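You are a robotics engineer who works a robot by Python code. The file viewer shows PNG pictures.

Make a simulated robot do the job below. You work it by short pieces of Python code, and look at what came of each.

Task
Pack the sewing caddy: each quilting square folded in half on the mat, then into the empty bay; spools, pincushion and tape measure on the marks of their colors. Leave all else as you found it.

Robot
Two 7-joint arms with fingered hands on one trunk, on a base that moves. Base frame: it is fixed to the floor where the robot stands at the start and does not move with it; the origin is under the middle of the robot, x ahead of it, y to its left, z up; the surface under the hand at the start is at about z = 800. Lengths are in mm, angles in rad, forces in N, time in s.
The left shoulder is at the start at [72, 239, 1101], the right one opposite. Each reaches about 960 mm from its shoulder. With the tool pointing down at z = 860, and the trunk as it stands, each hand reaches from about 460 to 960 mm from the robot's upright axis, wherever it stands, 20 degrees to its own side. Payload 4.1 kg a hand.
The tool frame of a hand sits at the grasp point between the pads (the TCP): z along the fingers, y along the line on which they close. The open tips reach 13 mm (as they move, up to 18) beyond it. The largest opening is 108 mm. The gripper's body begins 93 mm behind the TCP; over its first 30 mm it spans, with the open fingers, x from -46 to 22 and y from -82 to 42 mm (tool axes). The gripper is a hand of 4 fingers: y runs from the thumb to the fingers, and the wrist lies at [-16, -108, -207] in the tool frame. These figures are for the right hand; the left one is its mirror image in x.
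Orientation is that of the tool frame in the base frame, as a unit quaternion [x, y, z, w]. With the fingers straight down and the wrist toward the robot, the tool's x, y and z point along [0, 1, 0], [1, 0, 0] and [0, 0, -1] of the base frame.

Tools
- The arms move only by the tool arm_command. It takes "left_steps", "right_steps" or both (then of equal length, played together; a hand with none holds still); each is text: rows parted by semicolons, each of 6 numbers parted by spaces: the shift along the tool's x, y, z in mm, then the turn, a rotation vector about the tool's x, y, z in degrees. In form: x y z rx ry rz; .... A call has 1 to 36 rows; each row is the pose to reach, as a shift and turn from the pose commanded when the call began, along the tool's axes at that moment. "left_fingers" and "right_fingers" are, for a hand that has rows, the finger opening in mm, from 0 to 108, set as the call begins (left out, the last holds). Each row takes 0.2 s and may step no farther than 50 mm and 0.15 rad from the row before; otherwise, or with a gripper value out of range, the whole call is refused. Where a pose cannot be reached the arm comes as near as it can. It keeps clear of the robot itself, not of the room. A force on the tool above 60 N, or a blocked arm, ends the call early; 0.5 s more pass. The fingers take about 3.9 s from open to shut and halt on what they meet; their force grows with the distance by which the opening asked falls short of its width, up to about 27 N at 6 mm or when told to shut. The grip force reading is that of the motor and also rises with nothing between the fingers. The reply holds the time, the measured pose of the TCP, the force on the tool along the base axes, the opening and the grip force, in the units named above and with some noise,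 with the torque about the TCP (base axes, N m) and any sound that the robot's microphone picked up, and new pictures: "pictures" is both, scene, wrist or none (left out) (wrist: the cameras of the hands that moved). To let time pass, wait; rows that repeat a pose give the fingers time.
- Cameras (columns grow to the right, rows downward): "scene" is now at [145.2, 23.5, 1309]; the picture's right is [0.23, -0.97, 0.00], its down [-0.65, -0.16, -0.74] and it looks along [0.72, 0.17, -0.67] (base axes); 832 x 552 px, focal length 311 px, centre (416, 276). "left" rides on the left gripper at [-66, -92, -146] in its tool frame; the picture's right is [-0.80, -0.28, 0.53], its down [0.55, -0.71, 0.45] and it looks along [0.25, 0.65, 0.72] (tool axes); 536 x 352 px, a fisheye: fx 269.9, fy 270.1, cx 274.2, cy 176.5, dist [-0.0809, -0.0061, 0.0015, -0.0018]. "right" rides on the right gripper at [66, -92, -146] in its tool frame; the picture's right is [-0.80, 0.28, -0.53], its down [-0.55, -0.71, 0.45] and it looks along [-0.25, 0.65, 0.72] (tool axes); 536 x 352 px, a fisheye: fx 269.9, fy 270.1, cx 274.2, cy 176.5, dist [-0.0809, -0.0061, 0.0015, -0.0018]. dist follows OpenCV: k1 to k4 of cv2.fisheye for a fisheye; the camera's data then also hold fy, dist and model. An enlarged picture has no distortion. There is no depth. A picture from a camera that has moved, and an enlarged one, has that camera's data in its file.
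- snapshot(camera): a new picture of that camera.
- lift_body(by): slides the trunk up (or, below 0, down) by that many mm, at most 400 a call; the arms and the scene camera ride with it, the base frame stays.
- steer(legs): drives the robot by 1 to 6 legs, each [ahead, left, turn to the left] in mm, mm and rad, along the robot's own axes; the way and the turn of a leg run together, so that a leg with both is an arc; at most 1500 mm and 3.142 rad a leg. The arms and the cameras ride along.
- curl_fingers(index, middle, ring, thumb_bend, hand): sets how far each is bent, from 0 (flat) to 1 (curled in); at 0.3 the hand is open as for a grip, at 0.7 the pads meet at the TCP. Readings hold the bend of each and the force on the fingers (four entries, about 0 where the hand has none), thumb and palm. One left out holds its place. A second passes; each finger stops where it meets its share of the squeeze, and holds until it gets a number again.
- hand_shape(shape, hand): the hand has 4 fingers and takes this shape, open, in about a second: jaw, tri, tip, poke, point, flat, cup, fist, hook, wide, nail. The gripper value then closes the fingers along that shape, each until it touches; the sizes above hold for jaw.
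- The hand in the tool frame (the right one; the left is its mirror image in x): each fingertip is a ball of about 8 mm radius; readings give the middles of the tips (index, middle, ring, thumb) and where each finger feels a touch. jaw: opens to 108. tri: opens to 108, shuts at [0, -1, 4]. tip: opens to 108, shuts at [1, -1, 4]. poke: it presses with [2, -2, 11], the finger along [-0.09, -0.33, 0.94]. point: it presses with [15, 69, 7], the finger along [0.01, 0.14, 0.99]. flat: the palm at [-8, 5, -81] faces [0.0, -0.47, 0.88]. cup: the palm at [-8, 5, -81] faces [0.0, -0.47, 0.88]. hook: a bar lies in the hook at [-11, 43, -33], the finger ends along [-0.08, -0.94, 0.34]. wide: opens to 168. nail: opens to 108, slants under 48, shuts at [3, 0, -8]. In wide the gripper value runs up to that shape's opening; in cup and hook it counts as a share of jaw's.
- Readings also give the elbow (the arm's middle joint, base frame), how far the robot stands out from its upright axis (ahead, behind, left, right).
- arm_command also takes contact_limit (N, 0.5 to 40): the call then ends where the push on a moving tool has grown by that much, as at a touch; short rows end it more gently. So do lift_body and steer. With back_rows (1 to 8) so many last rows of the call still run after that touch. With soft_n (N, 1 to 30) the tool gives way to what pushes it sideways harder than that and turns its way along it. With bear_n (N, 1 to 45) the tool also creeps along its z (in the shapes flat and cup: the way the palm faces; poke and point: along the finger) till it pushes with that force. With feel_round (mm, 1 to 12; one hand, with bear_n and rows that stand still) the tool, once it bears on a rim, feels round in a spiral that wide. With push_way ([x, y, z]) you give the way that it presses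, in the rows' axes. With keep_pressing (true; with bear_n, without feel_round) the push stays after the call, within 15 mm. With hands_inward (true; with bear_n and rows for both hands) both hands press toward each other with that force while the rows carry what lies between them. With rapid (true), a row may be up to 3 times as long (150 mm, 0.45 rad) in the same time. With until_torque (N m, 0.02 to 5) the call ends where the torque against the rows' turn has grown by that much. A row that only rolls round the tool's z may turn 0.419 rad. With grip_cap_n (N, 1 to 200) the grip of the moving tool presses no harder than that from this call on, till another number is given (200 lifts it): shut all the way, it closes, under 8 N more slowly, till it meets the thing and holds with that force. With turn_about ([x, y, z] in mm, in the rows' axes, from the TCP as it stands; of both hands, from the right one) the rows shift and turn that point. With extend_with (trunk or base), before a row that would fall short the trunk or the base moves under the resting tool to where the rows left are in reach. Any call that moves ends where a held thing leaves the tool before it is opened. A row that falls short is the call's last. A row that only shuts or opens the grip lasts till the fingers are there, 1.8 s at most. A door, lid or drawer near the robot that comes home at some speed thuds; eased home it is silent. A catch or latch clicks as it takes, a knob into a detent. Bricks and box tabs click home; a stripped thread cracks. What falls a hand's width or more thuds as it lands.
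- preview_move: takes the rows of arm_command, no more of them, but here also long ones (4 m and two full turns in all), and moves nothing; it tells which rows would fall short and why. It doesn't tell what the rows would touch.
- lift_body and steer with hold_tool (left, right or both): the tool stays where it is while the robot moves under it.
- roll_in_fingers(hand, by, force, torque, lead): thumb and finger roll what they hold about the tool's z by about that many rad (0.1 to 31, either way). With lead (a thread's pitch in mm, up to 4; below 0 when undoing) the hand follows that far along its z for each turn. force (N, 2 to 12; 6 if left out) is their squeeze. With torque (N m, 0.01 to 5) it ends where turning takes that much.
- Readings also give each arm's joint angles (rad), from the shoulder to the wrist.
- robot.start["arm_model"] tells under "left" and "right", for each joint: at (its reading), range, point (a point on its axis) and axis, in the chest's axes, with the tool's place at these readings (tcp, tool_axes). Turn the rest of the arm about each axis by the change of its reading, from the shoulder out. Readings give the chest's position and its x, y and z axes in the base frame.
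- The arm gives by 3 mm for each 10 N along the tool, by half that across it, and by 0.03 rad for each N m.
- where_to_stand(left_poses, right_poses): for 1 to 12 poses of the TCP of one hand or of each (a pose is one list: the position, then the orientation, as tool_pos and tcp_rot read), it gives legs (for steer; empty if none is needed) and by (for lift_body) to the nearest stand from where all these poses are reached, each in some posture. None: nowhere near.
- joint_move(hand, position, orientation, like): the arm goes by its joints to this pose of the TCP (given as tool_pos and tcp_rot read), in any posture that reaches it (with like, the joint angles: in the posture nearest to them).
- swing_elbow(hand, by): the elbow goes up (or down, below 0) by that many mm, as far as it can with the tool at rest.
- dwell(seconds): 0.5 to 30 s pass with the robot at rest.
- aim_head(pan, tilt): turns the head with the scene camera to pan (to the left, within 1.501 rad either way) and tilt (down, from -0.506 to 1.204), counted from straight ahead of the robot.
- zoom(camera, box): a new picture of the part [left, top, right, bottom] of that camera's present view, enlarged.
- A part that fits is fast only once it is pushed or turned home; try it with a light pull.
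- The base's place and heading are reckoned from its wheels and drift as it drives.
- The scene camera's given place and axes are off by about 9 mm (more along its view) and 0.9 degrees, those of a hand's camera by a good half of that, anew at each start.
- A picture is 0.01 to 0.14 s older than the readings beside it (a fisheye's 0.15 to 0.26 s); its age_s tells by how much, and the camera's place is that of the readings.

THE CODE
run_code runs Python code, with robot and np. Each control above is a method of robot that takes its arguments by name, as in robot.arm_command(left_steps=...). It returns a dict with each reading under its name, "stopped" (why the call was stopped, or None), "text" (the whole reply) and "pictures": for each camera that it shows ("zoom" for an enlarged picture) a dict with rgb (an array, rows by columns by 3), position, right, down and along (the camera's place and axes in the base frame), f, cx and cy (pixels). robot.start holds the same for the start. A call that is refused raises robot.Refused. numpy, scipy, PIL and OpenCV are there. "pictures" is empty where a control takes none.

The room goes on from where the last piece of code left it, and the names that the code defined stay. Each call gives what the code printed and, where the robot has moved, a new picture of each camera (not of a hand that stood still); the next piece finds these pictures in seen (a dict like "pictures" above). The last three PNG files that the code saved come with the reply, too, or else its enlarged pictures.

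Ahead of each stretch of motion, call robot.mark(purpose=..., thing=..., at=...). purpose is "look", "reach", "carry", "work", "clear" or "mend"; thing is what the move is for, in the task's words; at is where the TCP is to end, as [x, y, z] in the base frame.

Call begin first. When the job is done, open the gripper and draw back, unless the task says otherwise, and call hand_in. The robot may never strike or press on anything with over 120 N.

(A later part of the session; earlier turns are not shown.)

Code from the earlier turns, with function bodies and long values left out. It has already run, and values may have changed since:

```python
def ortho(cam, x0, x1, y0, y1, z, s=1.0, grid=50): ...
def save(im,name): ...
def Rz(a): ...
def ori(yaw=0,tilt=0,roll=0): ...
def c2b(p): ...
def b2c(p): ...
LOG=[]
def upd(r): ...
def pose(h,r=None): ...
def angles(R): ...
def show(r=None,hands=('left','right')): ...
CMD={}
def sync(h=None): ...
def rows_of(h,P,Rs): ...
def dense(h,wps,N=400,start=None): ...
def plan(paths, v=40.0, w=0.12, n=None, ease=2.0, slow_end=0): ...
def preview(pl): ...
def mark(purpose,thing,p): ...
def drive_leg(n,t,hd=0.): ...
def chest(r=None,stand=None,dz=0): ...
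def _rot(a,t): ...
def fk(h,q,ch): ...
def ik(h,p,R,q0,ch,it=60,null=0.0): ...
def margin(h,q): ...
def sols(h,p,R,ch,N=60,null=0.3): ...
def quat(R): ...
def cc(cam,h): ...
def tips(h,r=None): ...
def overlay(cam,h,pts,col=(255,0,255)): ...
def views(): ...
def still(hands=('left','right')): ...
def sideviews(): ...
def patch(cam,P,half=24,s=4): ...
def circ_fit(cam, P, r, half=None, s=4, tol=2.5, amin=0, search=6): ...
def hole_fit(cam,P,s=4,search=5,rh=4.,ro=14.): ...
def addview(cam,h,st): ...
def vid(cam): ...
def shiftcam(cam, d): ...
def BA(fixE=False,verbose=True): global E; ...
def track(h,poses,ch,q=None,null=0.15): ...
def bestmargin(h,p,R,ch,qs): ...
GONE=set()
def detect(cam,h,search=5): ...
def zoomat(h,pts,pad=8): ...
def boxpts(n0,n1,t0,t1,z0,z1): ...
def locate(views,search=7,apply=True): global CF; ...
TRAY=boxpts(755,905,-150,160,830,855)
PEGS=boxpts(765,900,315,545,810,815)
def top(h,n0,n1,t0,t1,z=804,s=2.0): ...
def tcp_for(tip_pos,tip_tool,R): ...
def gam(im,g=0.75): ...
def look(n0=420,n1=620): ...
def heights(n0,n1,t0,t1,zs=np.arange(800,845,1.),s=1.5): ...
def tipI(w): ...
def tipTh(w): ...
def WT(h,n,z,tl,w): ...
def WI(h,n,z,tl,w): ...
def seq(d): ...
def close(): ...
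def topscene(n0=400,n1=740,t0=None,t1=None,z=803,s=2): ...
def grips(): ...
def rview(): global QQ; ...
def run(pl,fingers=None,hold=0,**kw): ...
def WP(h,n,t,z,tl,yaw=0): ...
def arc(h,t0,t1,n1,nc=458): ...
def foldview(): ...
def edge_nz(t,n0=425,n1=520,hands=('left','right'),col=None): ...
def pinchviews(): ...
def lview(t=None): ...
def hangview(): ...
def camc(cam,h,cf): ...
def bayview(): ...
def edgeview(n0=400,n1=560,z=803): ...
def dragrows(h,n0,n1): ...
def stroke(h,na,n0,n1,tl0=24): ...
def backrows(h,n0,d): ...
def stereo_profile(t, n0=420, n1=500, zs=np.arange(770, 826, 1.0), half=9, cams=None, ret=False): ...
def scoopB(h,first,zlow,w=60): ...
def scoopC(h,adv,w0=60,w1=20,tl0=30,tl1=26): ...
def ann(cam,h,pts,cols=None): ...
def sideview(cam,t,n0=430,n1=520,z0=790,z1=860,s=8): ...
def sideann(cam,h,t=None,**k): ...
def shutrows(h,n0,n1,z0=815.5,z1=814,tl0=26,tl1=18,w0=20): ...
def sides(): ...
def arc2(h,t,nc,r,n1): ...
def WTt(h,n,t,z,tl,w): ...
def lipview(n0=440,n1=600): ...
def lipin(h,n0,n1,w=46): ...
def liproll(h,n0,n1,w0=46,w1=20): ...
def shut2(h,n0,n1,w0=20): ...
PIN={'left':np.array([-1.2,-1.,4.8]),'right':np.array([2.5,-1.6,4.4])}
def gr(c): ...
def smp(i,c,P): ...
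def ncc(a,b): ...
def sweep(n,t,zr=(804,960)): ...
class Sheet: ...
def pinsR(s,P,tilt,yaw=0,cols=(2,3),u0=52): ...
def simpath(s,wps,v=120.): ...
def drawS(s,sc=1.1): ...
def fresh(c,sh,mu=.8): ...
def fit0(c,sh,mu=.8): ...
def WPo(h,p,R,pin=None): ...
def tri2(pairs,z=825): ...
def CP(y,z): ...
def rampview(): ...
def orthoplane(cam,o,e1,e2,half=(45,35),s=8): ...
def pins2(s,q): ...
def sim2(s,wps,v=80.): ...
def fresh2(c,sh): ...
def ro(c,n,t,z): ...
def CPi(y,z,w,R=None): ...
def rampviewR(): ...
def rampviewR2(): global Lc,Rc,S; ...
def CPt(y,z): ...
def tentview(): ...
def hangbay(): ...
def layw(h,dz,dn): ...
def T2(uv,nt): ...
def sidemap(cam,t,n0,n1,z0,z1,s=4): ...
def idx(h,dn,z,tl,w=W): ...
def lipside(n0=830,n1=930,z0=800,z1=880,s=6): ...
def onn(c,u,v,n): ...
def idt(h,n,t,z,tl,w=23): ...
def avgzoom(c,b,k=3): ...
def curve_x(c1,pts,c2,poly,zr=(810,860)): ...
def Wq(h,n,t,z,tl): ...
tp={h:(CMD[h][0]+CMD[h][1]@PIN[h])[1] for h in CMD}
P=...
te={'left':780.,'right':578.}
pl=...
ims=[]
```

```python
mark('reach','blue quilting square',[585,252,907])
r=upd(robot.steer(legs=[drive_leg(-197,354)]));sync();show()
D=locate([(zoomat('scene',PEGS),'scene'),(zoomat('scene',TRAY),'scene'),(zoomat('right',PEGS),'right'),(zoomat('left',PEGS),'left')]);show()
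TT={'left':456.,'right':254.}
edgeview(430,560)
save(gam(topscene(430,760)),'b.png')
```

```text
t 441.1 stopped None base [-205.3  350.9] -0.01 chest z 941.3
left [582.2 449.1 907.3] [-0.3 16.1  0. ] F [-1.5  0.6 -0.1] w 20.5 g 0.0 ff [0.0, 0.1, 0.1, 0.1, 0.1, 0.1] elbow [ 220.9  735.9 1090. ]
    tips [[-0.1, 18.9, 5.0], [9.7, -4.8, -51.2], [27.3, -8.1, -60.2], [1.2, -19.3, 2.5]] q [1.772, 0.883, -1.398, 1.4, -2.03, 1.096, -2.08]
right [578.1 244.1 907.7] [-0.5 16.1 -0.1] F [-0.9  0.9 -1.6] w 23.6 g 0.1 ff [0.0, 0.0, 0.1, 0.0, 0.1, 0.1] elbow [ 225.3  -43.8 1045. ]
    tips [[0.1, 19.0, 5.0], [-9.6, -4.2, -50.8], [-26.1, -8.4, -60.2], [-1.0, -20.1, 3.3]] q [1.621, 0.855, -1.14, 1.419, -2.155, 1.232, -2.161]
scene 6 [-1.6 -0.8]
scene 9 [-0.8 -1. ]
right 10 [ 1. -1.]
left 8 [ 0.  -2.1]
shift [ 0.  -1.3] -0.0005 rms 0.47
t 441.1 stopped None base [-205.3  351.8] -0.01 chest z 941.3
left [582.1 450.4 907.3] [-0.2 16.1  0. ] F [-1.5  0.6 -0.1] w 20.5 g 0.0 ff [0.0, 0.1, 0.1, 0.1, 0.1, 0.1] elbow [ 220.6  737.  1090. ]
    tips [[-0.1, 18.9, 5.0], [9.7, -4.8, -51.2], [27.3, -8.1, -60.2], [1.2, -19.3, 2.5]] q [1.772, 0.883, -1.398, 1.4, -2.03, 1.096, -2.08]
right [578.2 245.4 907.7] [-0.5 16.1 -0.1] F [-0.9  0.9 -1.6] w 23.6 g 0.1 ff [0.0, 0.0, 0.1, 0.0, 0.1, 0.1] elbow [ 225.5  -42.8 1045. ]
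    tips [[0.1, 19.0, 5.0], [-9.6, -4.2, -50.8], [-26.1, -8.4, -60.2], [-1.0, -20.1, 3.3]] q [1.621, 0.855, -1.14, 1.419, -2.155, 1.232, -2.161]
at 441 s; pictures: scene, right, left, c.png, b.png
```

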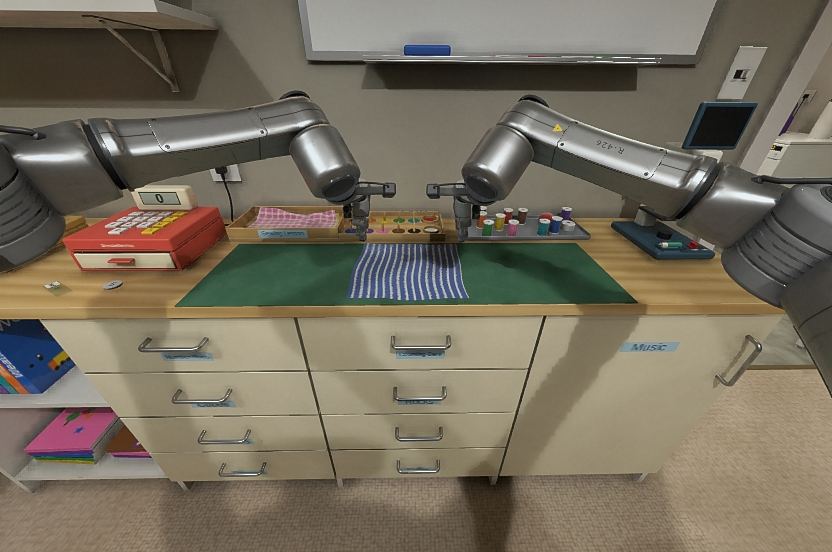

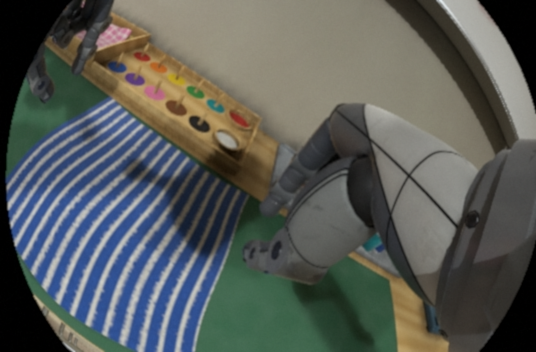

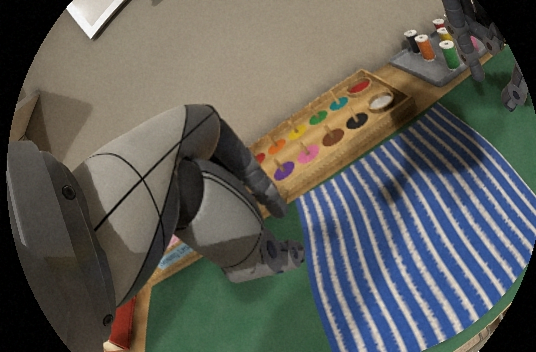

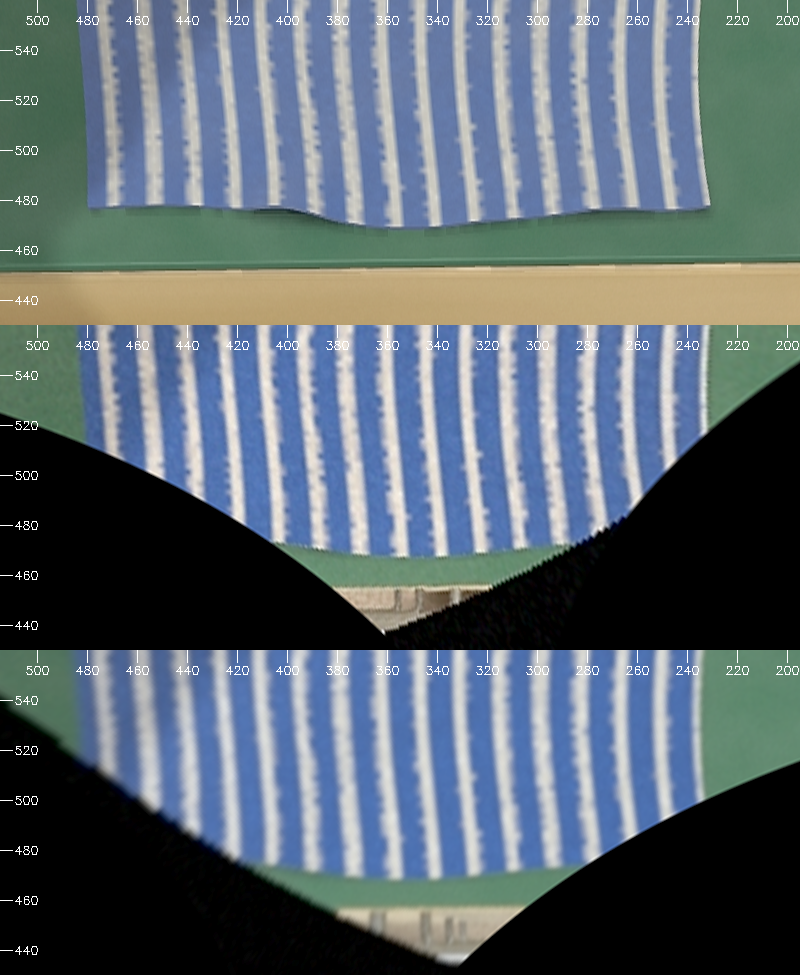

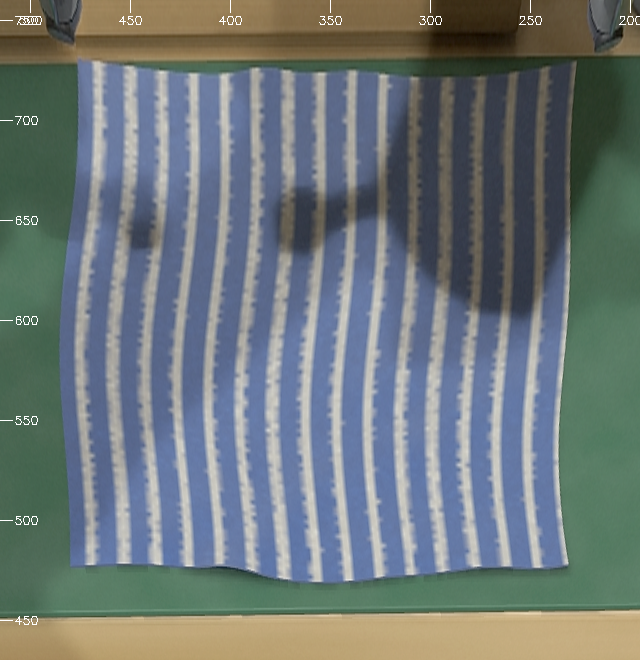

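```python
TT={'left':456.,'right':255.};EE={'left':456.,'right':458.}
def dragw(h,n0,n1,w):
    A=[(n0,812,16),(n0,808.5,16),(n0-1,807.3,16)]
    for i,s in enumerate([.08,.24,.44,.64,.82,.95,1.]): A.append((n0-1+(n1-n0+1)*s,807.3,16+7*s))
    return [WI(h,n,z,tl,w) for n,z,tl in A]
N0={'left':535,'right':534};N1={'left':494,'right':496.5}
ap=plan({h:[WI(h,N0[h]+22,872,16,90),WI(h,N0[h]+3,838,16,90),WI(h,N0[h],817,16,90)] for h in TT},n=11,ease=1.5)
pl={h:(list(ap[h][0])+[a[0] for a in dragw(h,N0[h],N1[h],90)],list(ap[h][1])+[a[1] for a in dragw(h,N0[h],N1[h],90)]) for h in TT}
for k,(p,R) in enumerate(zip(*pl['left'])):
    w=min(90,21+5.7*(k+.5));print(k,(p+R@tipI(w))[[0,2]].round(1),(p+R@tipTh(w))[[0,2]].round(1))
print(preview(pl))
```

```text
0 [597.4 907.5] [558.6 898. ]
1 [585.2 903.4] [541.  892.4]
2 [573.7 897.8] [524.  885.2]
3 [562.9 890.6] [507.7 876.5]
4 [553.  882.1] [492.3 866.4]
5 [544.1 872.3] [477.9 855.1]
6 [536.5 861.3] [464.8 842.5]
7 [530.8 848.8] [453.7 828.4]
8 [528.1 834.9] [445.5 813. ]
9 [528.2 820.2] [440.1 796.7]
10 [530.6 815.7] [437.  790.7]
11 [533.3 811.5] [434.3 784.9]
12 [535.  808.5] [432.6 780.9]
13 [534.  807.3] [431.6 779.7]
14 [530.8 807.3] [428.7 778.7]
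15 [524.4 807.3] [422.9 776.7]
16 [516.4 807.3] [415.7 774.3]
17 [508.4 807.3] [408.5 771.8]
18 [501.2 807.3] [402.1 769.6]
19 [496.  807.3] [397.5 768. ]
20 [494.  807.3] [395.8 767.4]
every row is in reach
left fingertips at the last pose, as now bent (base frame): [[268.0, 590.0, 793.0], [224.0, 582.0, 835.0], [211.0, 596.0, 842.0], [235.0, 577.0, 780.0]]
right fingertips at the last pose, as now bent (base frame): [[345.0, 403.0, 794.0], [308.0, 379.0, 835.0], [308.0, 360.0, 842.0], [311.0, 389.0, 779.0]]
at 441 s; pictures: scene
```

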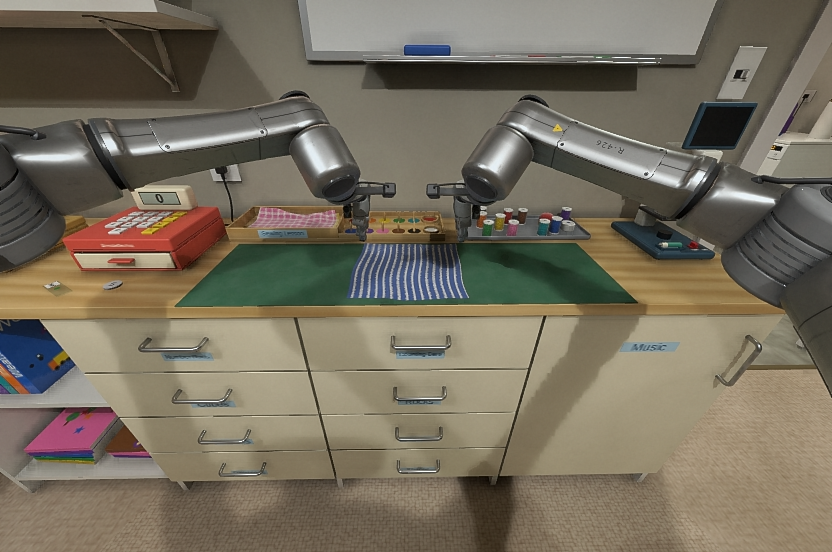

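```python
ap=plan({h:[WI(h,N0[h]+20,876,16,90),WI(h,N0[h]+1,842,16,90),WI(h,N0[h],817,16,90)] for h in TT},n=12,ease=1.5)
pl={h:(list(ap[h][0])+[a[0] for a in dragw(h,N0[h],N1[h],90)],list(ap[h][1])+[a[1] for a in dragw(h,N0[h],N1[h],90)]) for h in TT}
mark('work','blue quilting square',pl['right'][0][-1])
r=run(pl,fingers=90);show()
for h in TT: print(h,tips(h)[[0,3]].round(1).tolist())
edgeview(400,530)
```

```text
off left [0.6 0.6 2. ]
t 445.9 stopped None base [-205.2  351.9] -0.01 chest z 941.4
left [444.1 456.6 792.5] [-0.  23.2  0.1] F [0.8 0.3 3.9] w 92.0 g 0.2 ff [0.4, 0.0, 0.0, 0.0, 0.0, 0.0] elbow [ 208.   783.9 1053. ]
    tips [[-0.1, 53.6, 4.4], [8.6, -3.9, -51.3], [27.3, -8.1, -60.2], [5.6, -53.5, 2.8]] q [1.642, 0.986, -1.456, 2.079, -2.473, 1.34, -1.491]
right [447.  255.4 792.2] [ 0.4 23.4 -0.2] F [4.5 0.5 4.9] w 91.2 g 0.2 ff [0.6, 0.0, 0.1, 0.0, 0.1, 0.0] elbow [210.  -87.2 998. ]
    tips [[-0.2, 54.0, 4.5], [-9.6, -4.2, -50.8], [-26.1, -8.4, -60.2], [-6.2, -53.2, 2.3]] q [1.464, 0.942, -1.227, 2.061, -2.522, 1.424, -1.646]
left [[495.1, 456.5, 809.6], [396.0, 462.2, 768.9]]
right [[498.3, 255.5, 809.5], [399.1, 248.8, 769.0]]
at 446 s; pictures: scene, right, left, c.png
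```

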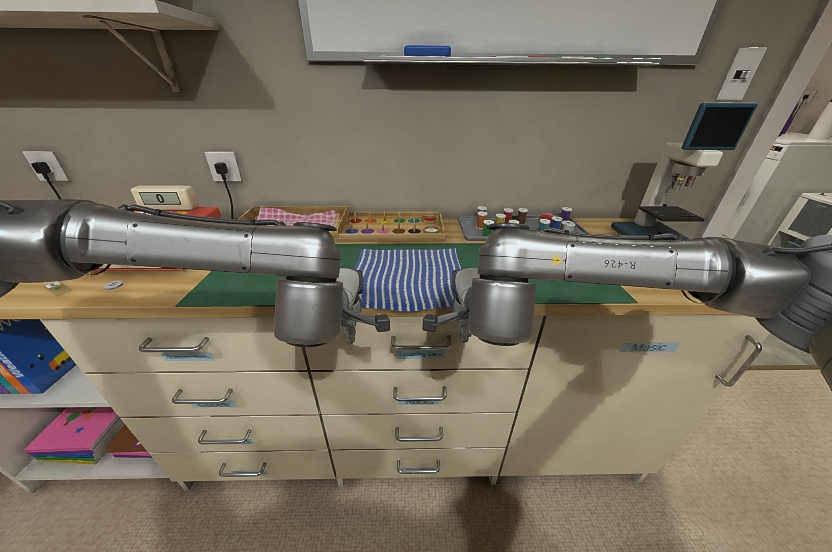

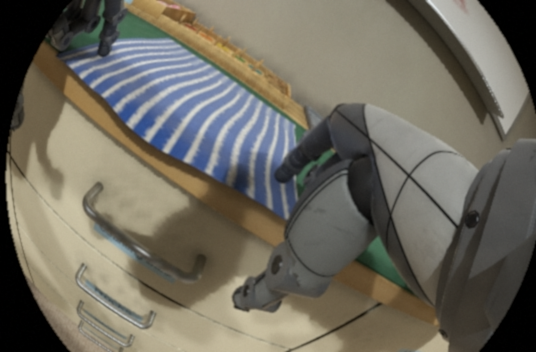

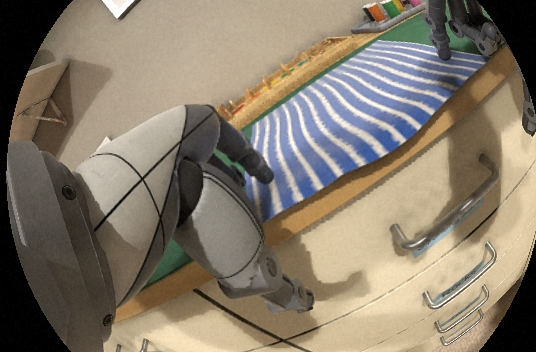

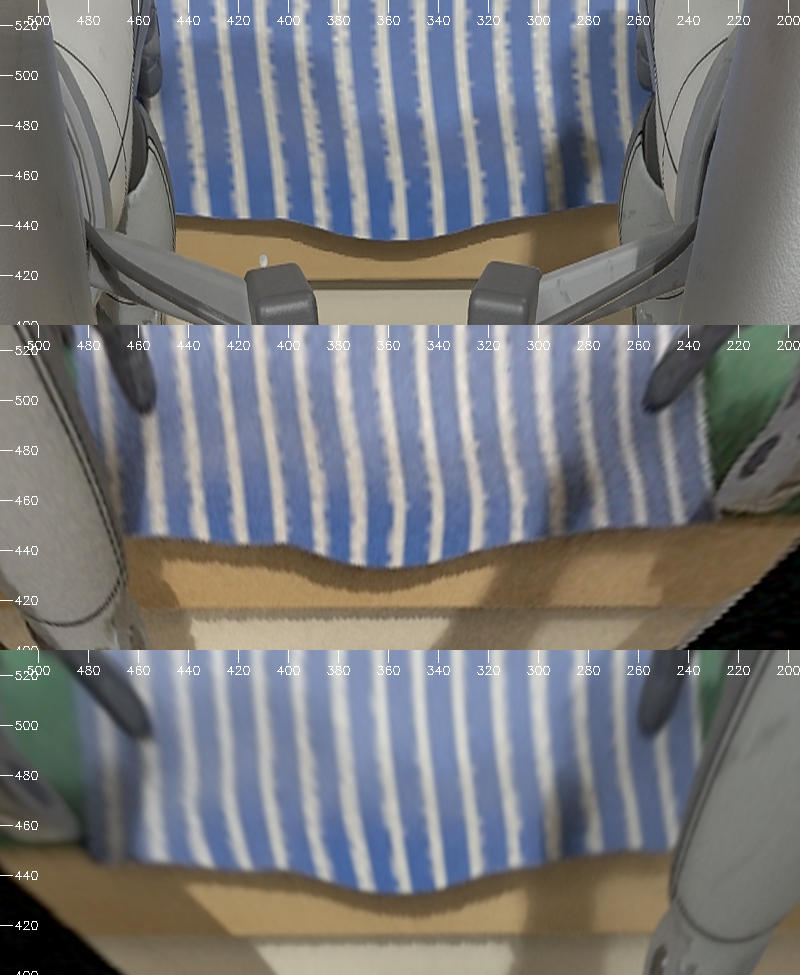

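```python
ex={'left':6.,'right':10.}
pl=seq({h:[WI(h,N1[h]-ex[h]*s,807.3,23+s*1.5,90) for s in(.25,.65,.92,1)] for h in TT})
mark('work','blue quilting square',pl['right'][0][-1])
r=run(pl);show()
for h in TT: print(h,tips(h)[[0,3]].round(1).tolist())
edgeview(400,530);close()
```

```text
off left [0.5 0.8 2.3]
  off right [1.8 0.1 2.2]
t 447.2 stopped None base [-205.3  351.9] -0.01 chest z 941.3
left [438.5 456.8 791.5] [ 0.1 24.9 -0. ] F [2.5 0.5 3.7] w 89.5 g 0.1 ff [0.4, 0.0, 0.0, 0.0, 0.0, 0.0] elbow [ 208.   783.9 1051. ]
    tips [[-0.1, 51.7, 4.0], [8.6, -3.9, -51.3], [27.3, -8.1, -60.2], [5.6, -53.5, 2.8]] q [1.635, 0.986, -1.457, 2.115, -2.515, 1.372, -1.457]
right [438.3 255.1 791.4] [ 0.2 25.  -0.1] F [ 2.6 -0.   4.1] w 91.4 g 0.0 ff [0.6, 0.0, 0.0, 0.0, 0.0, 0.0] elbow [209.6 -88.1 996. ]
    tips [[0.2, 53.3, 4.3], [-9.6, -4.2, -50.8], [-26.1, -8.4, -60.2], [-6.2, -53.2, 2.3]] q [1.457, 0.944, -1.23, 2.107, -2.56, 1.456, -1.613]
left [[487.1, 456.8, 809.6], [391.1, 462.3, 766.5]]
right [[488.4, 255.4, 810.1], [391.1, 248.7, 766.8]]
at 447 s; pictures: scene, right, left, c.png, a.png, b.png
```

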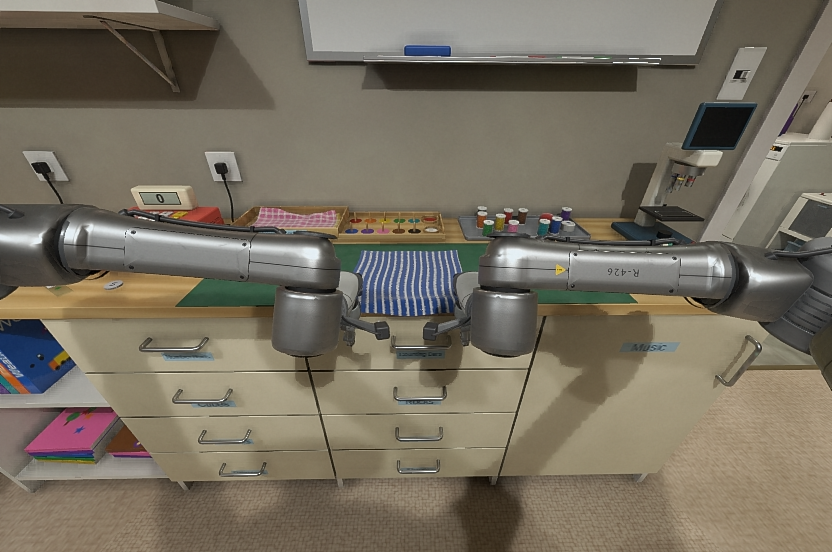

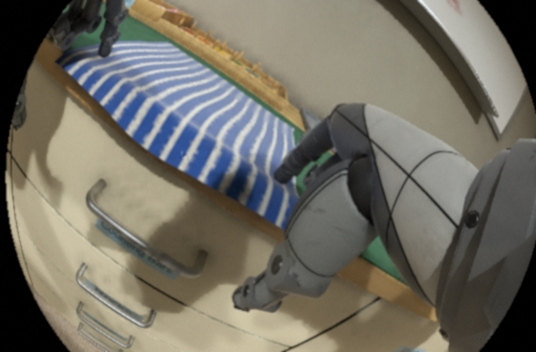

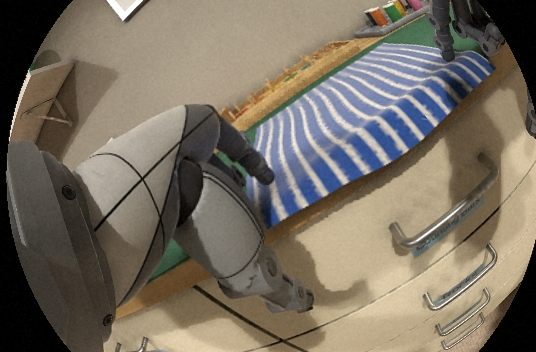

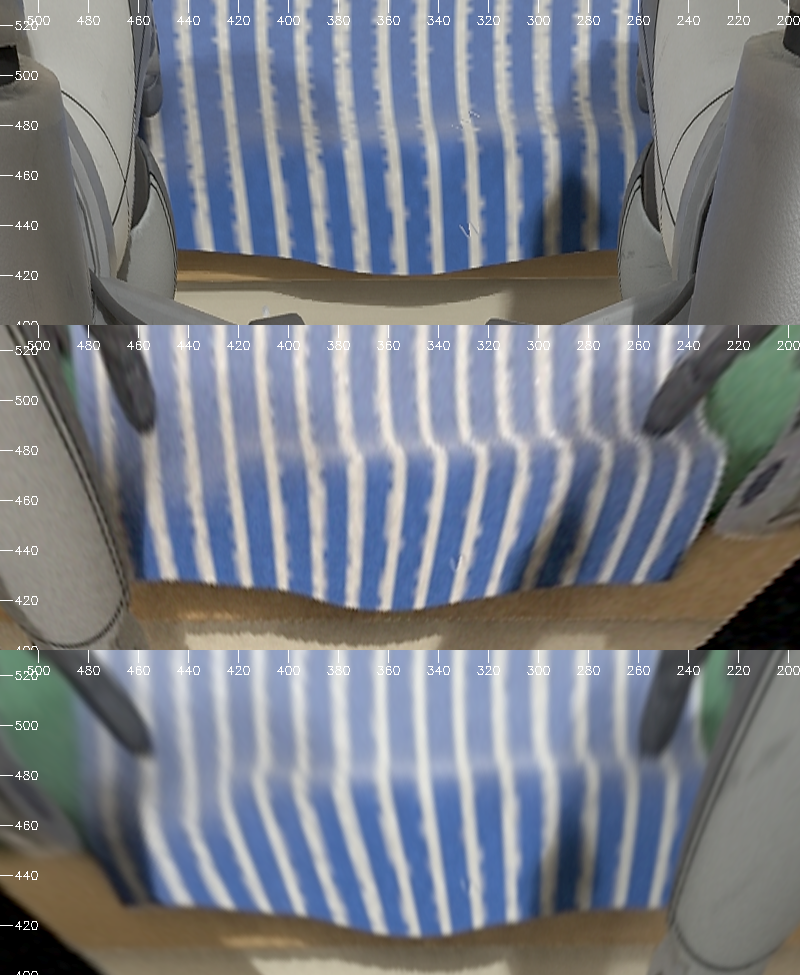

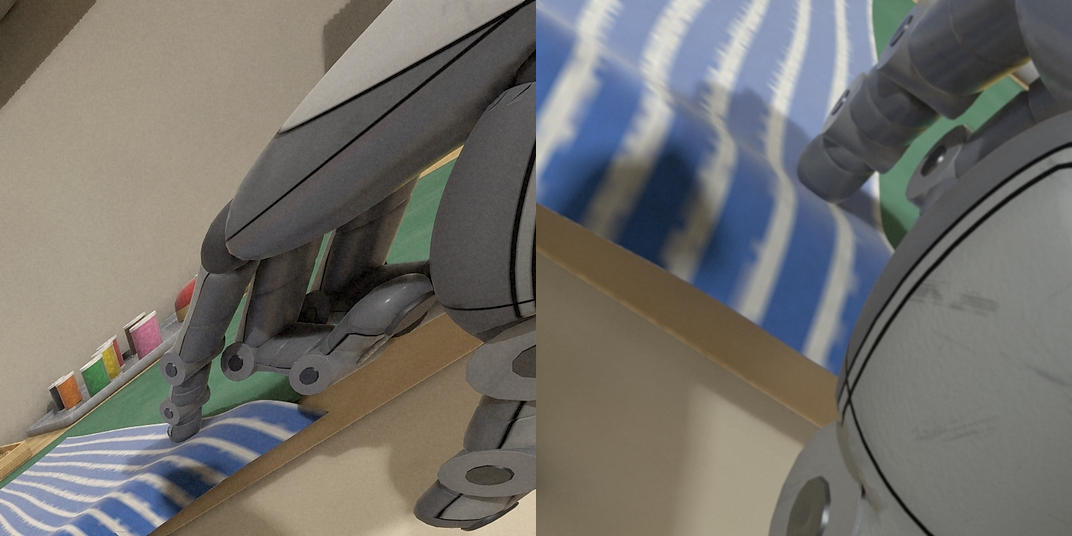

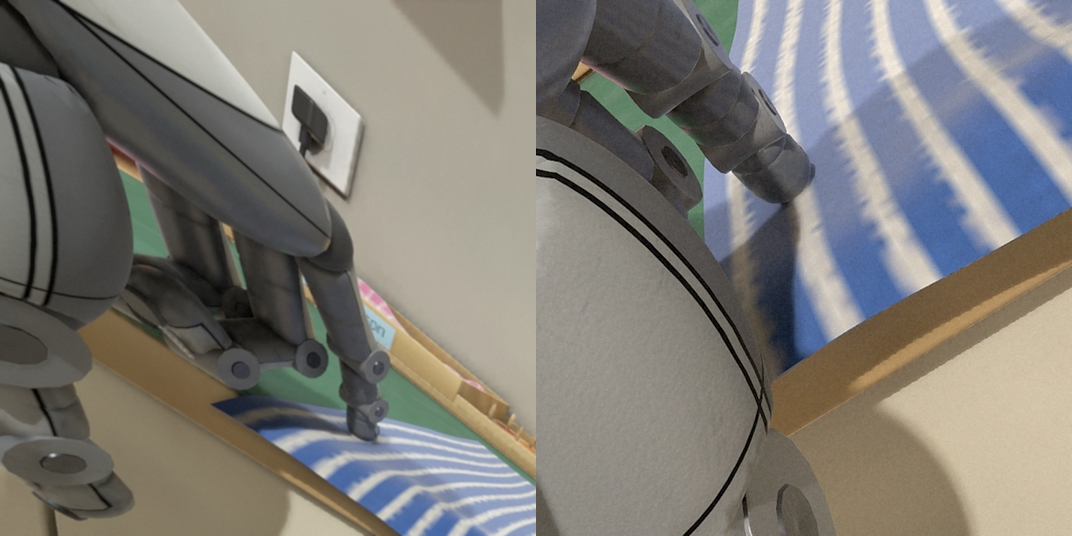

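```python
Lc=cc(robot.snapshot(camera='left')['pictures']['left'],'left');Rc=cc(robot.snapshot(camera='right')['pictures']['right'],'right')
print(Lc['position'],Rc['position'])
ims=[]
for t0,t1 in((420,500),(215,295)):
    col=[]
    for h in('left','right'):
        z=cc(zoomat(h,boxpts(415,500,t0,t1,803,803),2),h);col.append(gam(ortho(z,410,500,t0,t1,803,5,grid=10),.7))
    ims.append(np.vstack(col))
save(np.hstack(ims),'a.png')
```

```text
[289.2 394.8 890.8] [288.5 316.2 887.6]
at 447 s; pictures: a.png
```

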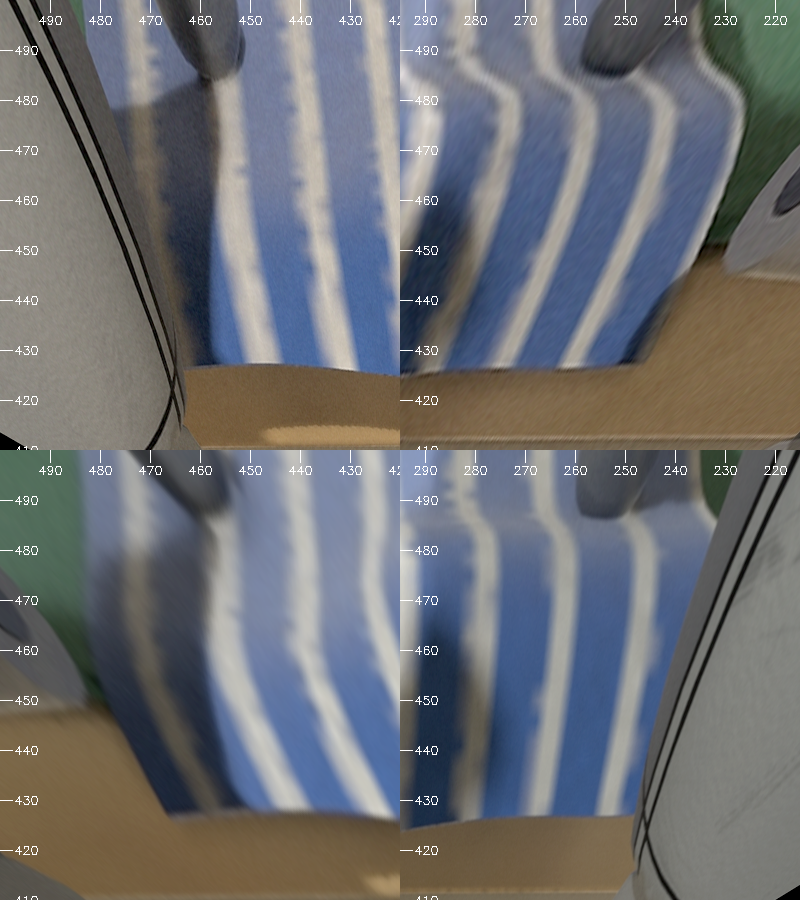

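```python
print('left',tri2([(Lc,(427.2,447.5)),(Rc,(427.8,441.2))],803),tri2([(Lc,(426,431.5)),(Rc,(426.8,424.5))],803))
print('right',tri2([(Lc,(426.6,260.5)),(Rc,(427,253))],803),tri2([(Lc,(426,273.5)),(Rc,(426.8,267.3))],803))
print('right hump',tri2([(Lc,(480,242.5)),(Rc,(480,245.5))],803))
print('left mid',tri2([(Lc,(455,452.5)),(Rc,(455,454.5))],803))
```

```text
left (array([440. , 452.3, 795.2]), array([0.3, 0.3])) (array([440.3, 435.3, 794.3]), array([0.4, 0.4]))
right (array([441. , 246.6, 794.1]), array([0.3, 0.3])) (array([437.5, 263.5, 796.1]), array([0.4, 0.4]))
right hump (array([473. , 248.1, 806.2]), array([0.1, 0.1]))
left mid (array([450.9, 451.1, 805.1]), array([0., 0.]))
at 447 s; pictures: none, as the robot has not moved
```

```python
rows={}
for h in TT:
    E_=EE[h];n=tips(h)[0][0]
    first=[WI(h,n+dn,z,tl,w) for dn,z,tl,w in((0,812,25.5,87),(1,816,27,81),(2,817.5,28.5,76),(3,817.5,29.5,70),(4,817,30,64))]
    rows[h]=first+[WT(h,E_+dn,z,30,60) for dn,z in((-26,779),(-18,778),(-12.5,779),(-10.7,784),(-12.3,791),(-13.5,798),(-12.8,803.5),(-11,806.5))]
    for (p,R),w in zip(rows[h],[87,81,76,70,64]+[60]*8): print(h,(p+R@tipI(w))[[0,2]].round(1),(p+R@tipTh(w))[[0,2]].round(1))
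pl=seq(rows)
mark('reach','blue quilting square',pl['right'][0][-1])
r=run(pl,fingers=60);show()
for h in TT: print(h,tips(h)[[0,3]].round(1).tolist())
sides()
```

```text
left [487.1 812. ] [393.4 769.2]
left [488.1 816. ] [400.9 773.5]
left [489.1 817.5] [407.4 775.1]
left [490.1 817.5] [414.4 776.6]
left [491.1 817. ] [420.9 778.5]
left [496.7 815.5] [430. 779.]
left [504.7 814.5] [438. 778.]
left [510.2 815.5] [443.5 779. ]
left [512.  820.5] [445.3 784. ]
left [510.4 827.5] [443.7 791. ]
left [509.2 834.5] [442.5 798. ]
left [509.9 840. ] [443.2 803.5]
left [511.7 843. ] [445.  806.5]
right [488.4 812. ] [394.7 769.2]
right [489.4 816. ] [402.2 773.5]
right [490.4 817.5] [408.7 775.1]
right [491.4 817.5] [415.7 776.6]
right [492.4 817. ] [422.3 778.5]
right [498.7 815.5] [432. 779.]
right [506.7 814.5] [440. 778.]
right [512.2 815.5] [445.5 779. ]
right [514.  820.5] [447.3 784. ]
right [512.4 827.5] [445.7 791. ]
right [511.2 834.5] [444.5 798. ]
right [511.9 840. ] [445.2 803.5]
right [513.7 843. ] [447.  806.5]
t 450.2 stopped None base [-205.3  351.9] -0.01 chest z 941.3
left [476.7 456.5 827.3] [-0.  30.  -0.1] F [-0.7  0.8  0. ] w 61.2 g 0.1 ff [0.0, 0.0, 0.0, 0.0, 0.0, 0.0] elbow [ 206.   781.5 1064. ]
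    tips [[0.5, 36.9, 5.1], [8.6, -3.9, -51.3], [27.3, -8.1, -60.2], [4.0, -38.1, 2.8]] q [1.676, 0.99, -1.457, 2.042, -2.555, 1.323, -1.485]
right [478.7 255.6 827.4] [ 0.1 30.  -0.1] F [-1.   0.1 -2.7] w 59.9 g 0.0 ff [0.0, 0.0, 0.0, 0.0, 0.0, 0.0] elbow [ 210.2  -84.  1009. ]
    tips [[0.1, 36.7, 4.4], [-8.9, -4.6, -51.1], [-26.1, -8.4, -60.2], [-4.2, -37.9, 2.7]] q [1.496, 0.944, -1.222, 2.026, -2.604, 1.401, -1.649]
left [[511.2, 456.9, 841.3], [445.2, 460.5, 805.8]]
right [[512.7, 255.7, 842.0], [447.3, 251.3, 806.1]]
at 450 s; pictures: scene, right, left, a.png, b.png
```

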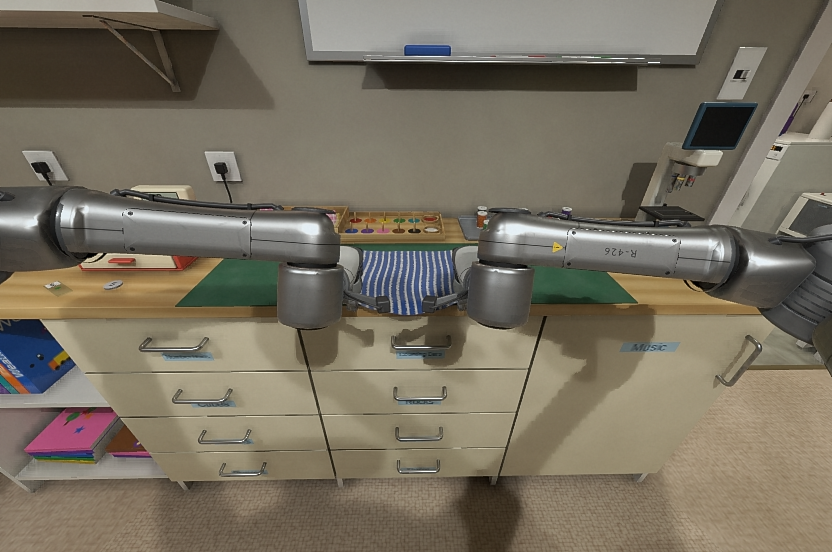

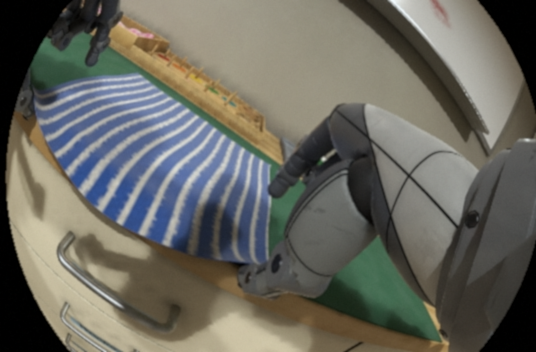

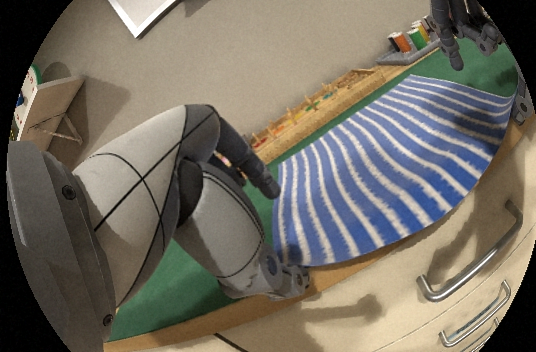

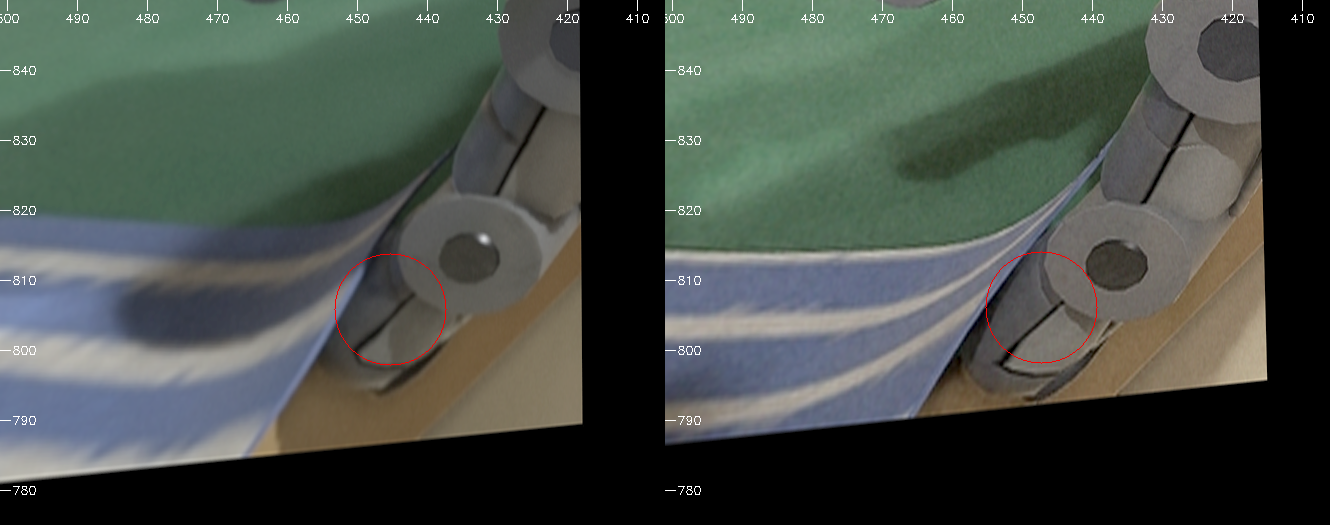

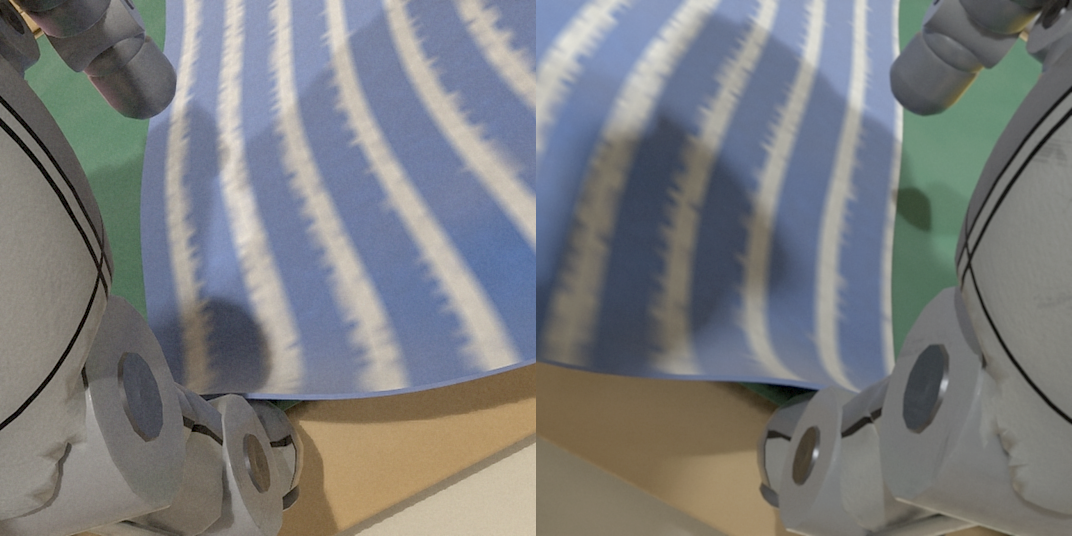

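```python
pl=seq({h:scoopC(h,9) for h in TT})
mark('reach','blue quilting square',pl['right'][0][-1])
r=run(pl,fingers=20);show()
for h in TT: print(h,tips(h)[[0,3]].round(1).tolist())
sides()
```

```text
t 452.5 stopped None base [-205.3  351.9] -0.01 chest z 941.3
left [480.3 456.4 825.6] [ 0.1 25.8  0. ] F [-0.2  0.6  0. ] w 20.1 g 0.1 ff [0.0, 0.0, 0.0, 0.0, 0.0, 0.0] elbow [ 205.6  780.6 1068. ]
    tips [[-0.5, 18.0, 4.3], [8.9, -2.6, -51.2], [27.3, -8.1, -60.2], [1.6, -18.0, 3.6]] q [1.686, 0.99, -1.452, 1.983, -2.457, 1.278, -1.548]
right [482.8 255.3 825.2] [ 0.2 26.  -0.3] F [-0.2  0.5 -1.4] w 19.4 g 0.1 ff [0.0, 0.0, 0.0, 0.0, 0.0, 0.1] elbow [ 210.9  -82.2 1012. ]
    tips [[0.5, 18.1, 5.4], [-8.8, -4.2, -50.2], [-26.1, -8.4, -60.2], [-0.9, -19.3, 3.7]] q [1.506, 0.941, -1.215, 1.965, -2.512, 1.367, -1.702]
left [[498.3, 455.9, 829.6], [465.6, 457.9, 814.5]]
right [[501.5, 255.9, 828.3], [467.1, 254.4, 813.4]]
at 452 s; pictures: scene, right, left, a.png, b.png
```

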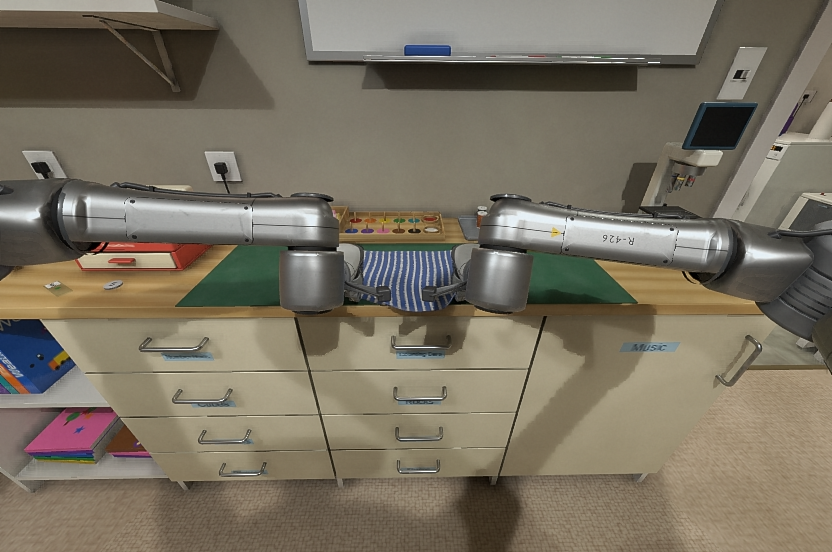

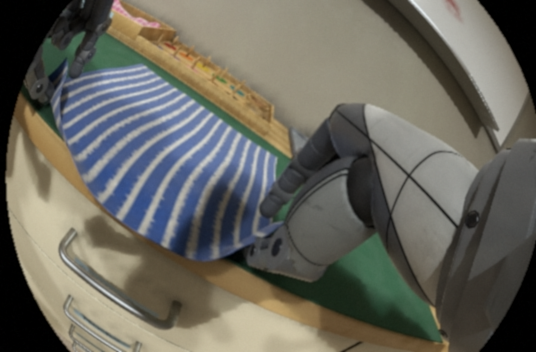

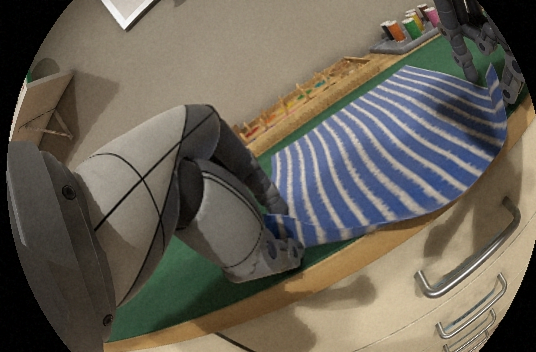

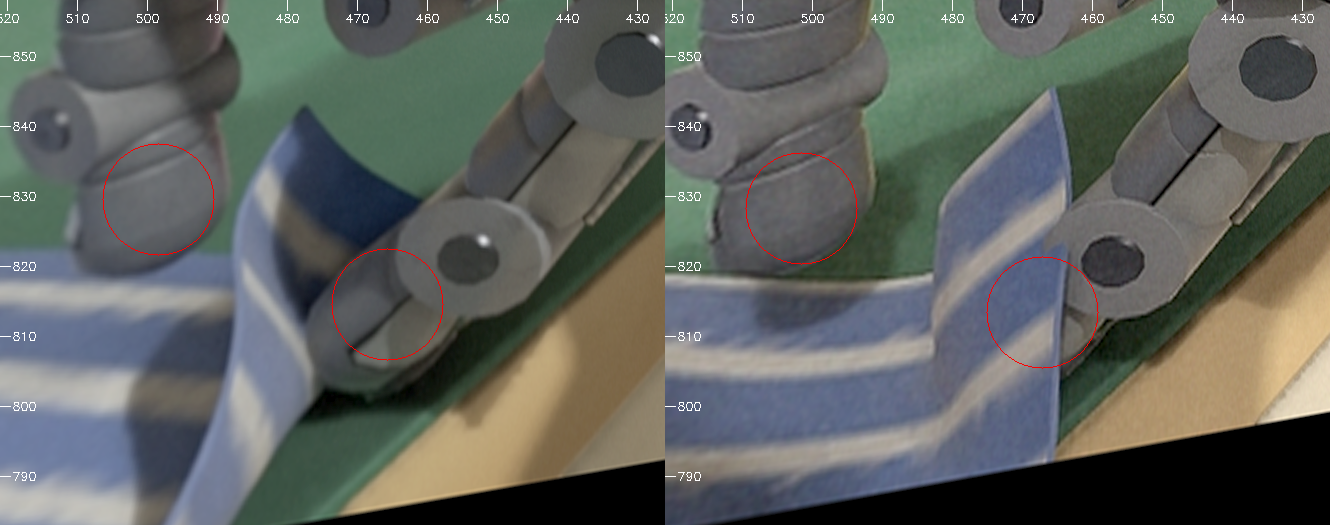

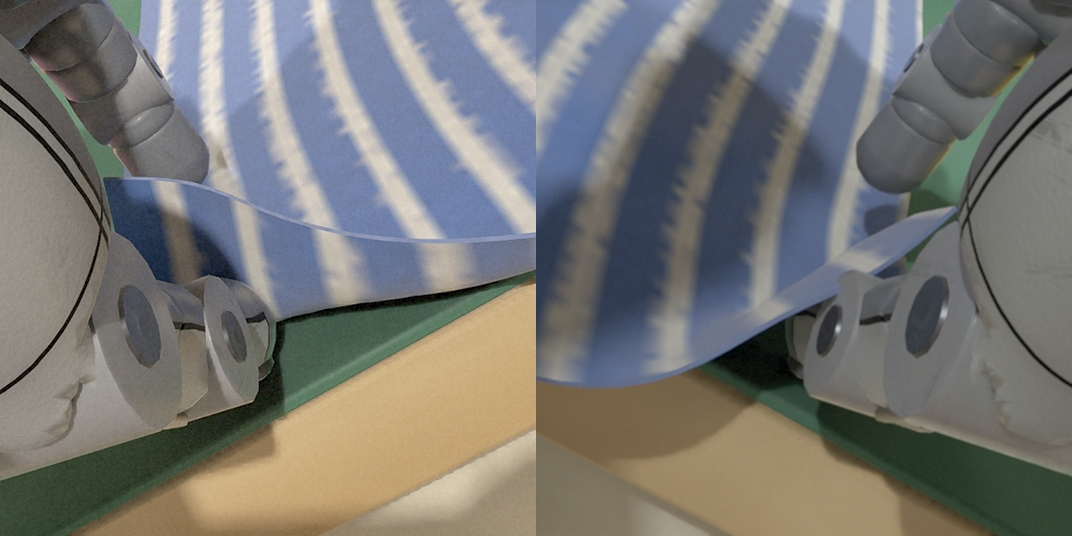

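```python
nt={h:EE[h]+9 for h in TT}
pl=seq({h:[WT(h,nt[h],z,tl,20) for z,tl in((815.3,22),(815,15),(814.6,9),(814.5,7))] for h in TT})
mark('reach','blue quilting square',pl['right'][0][-1])
r=run(pl)
for h in TT: print(h,tips(h)[[0,3]].round(1).tolist())
sides()
```

```text
left [[501.1, 455.7, 816.6], [465.3, 458.0, 812.8]]
right [[504.1, 255.4, 815.9], [466.8, 254.1, 812.9]]
at 454 s; pictures: scene, right, left, a.png, b.png
```

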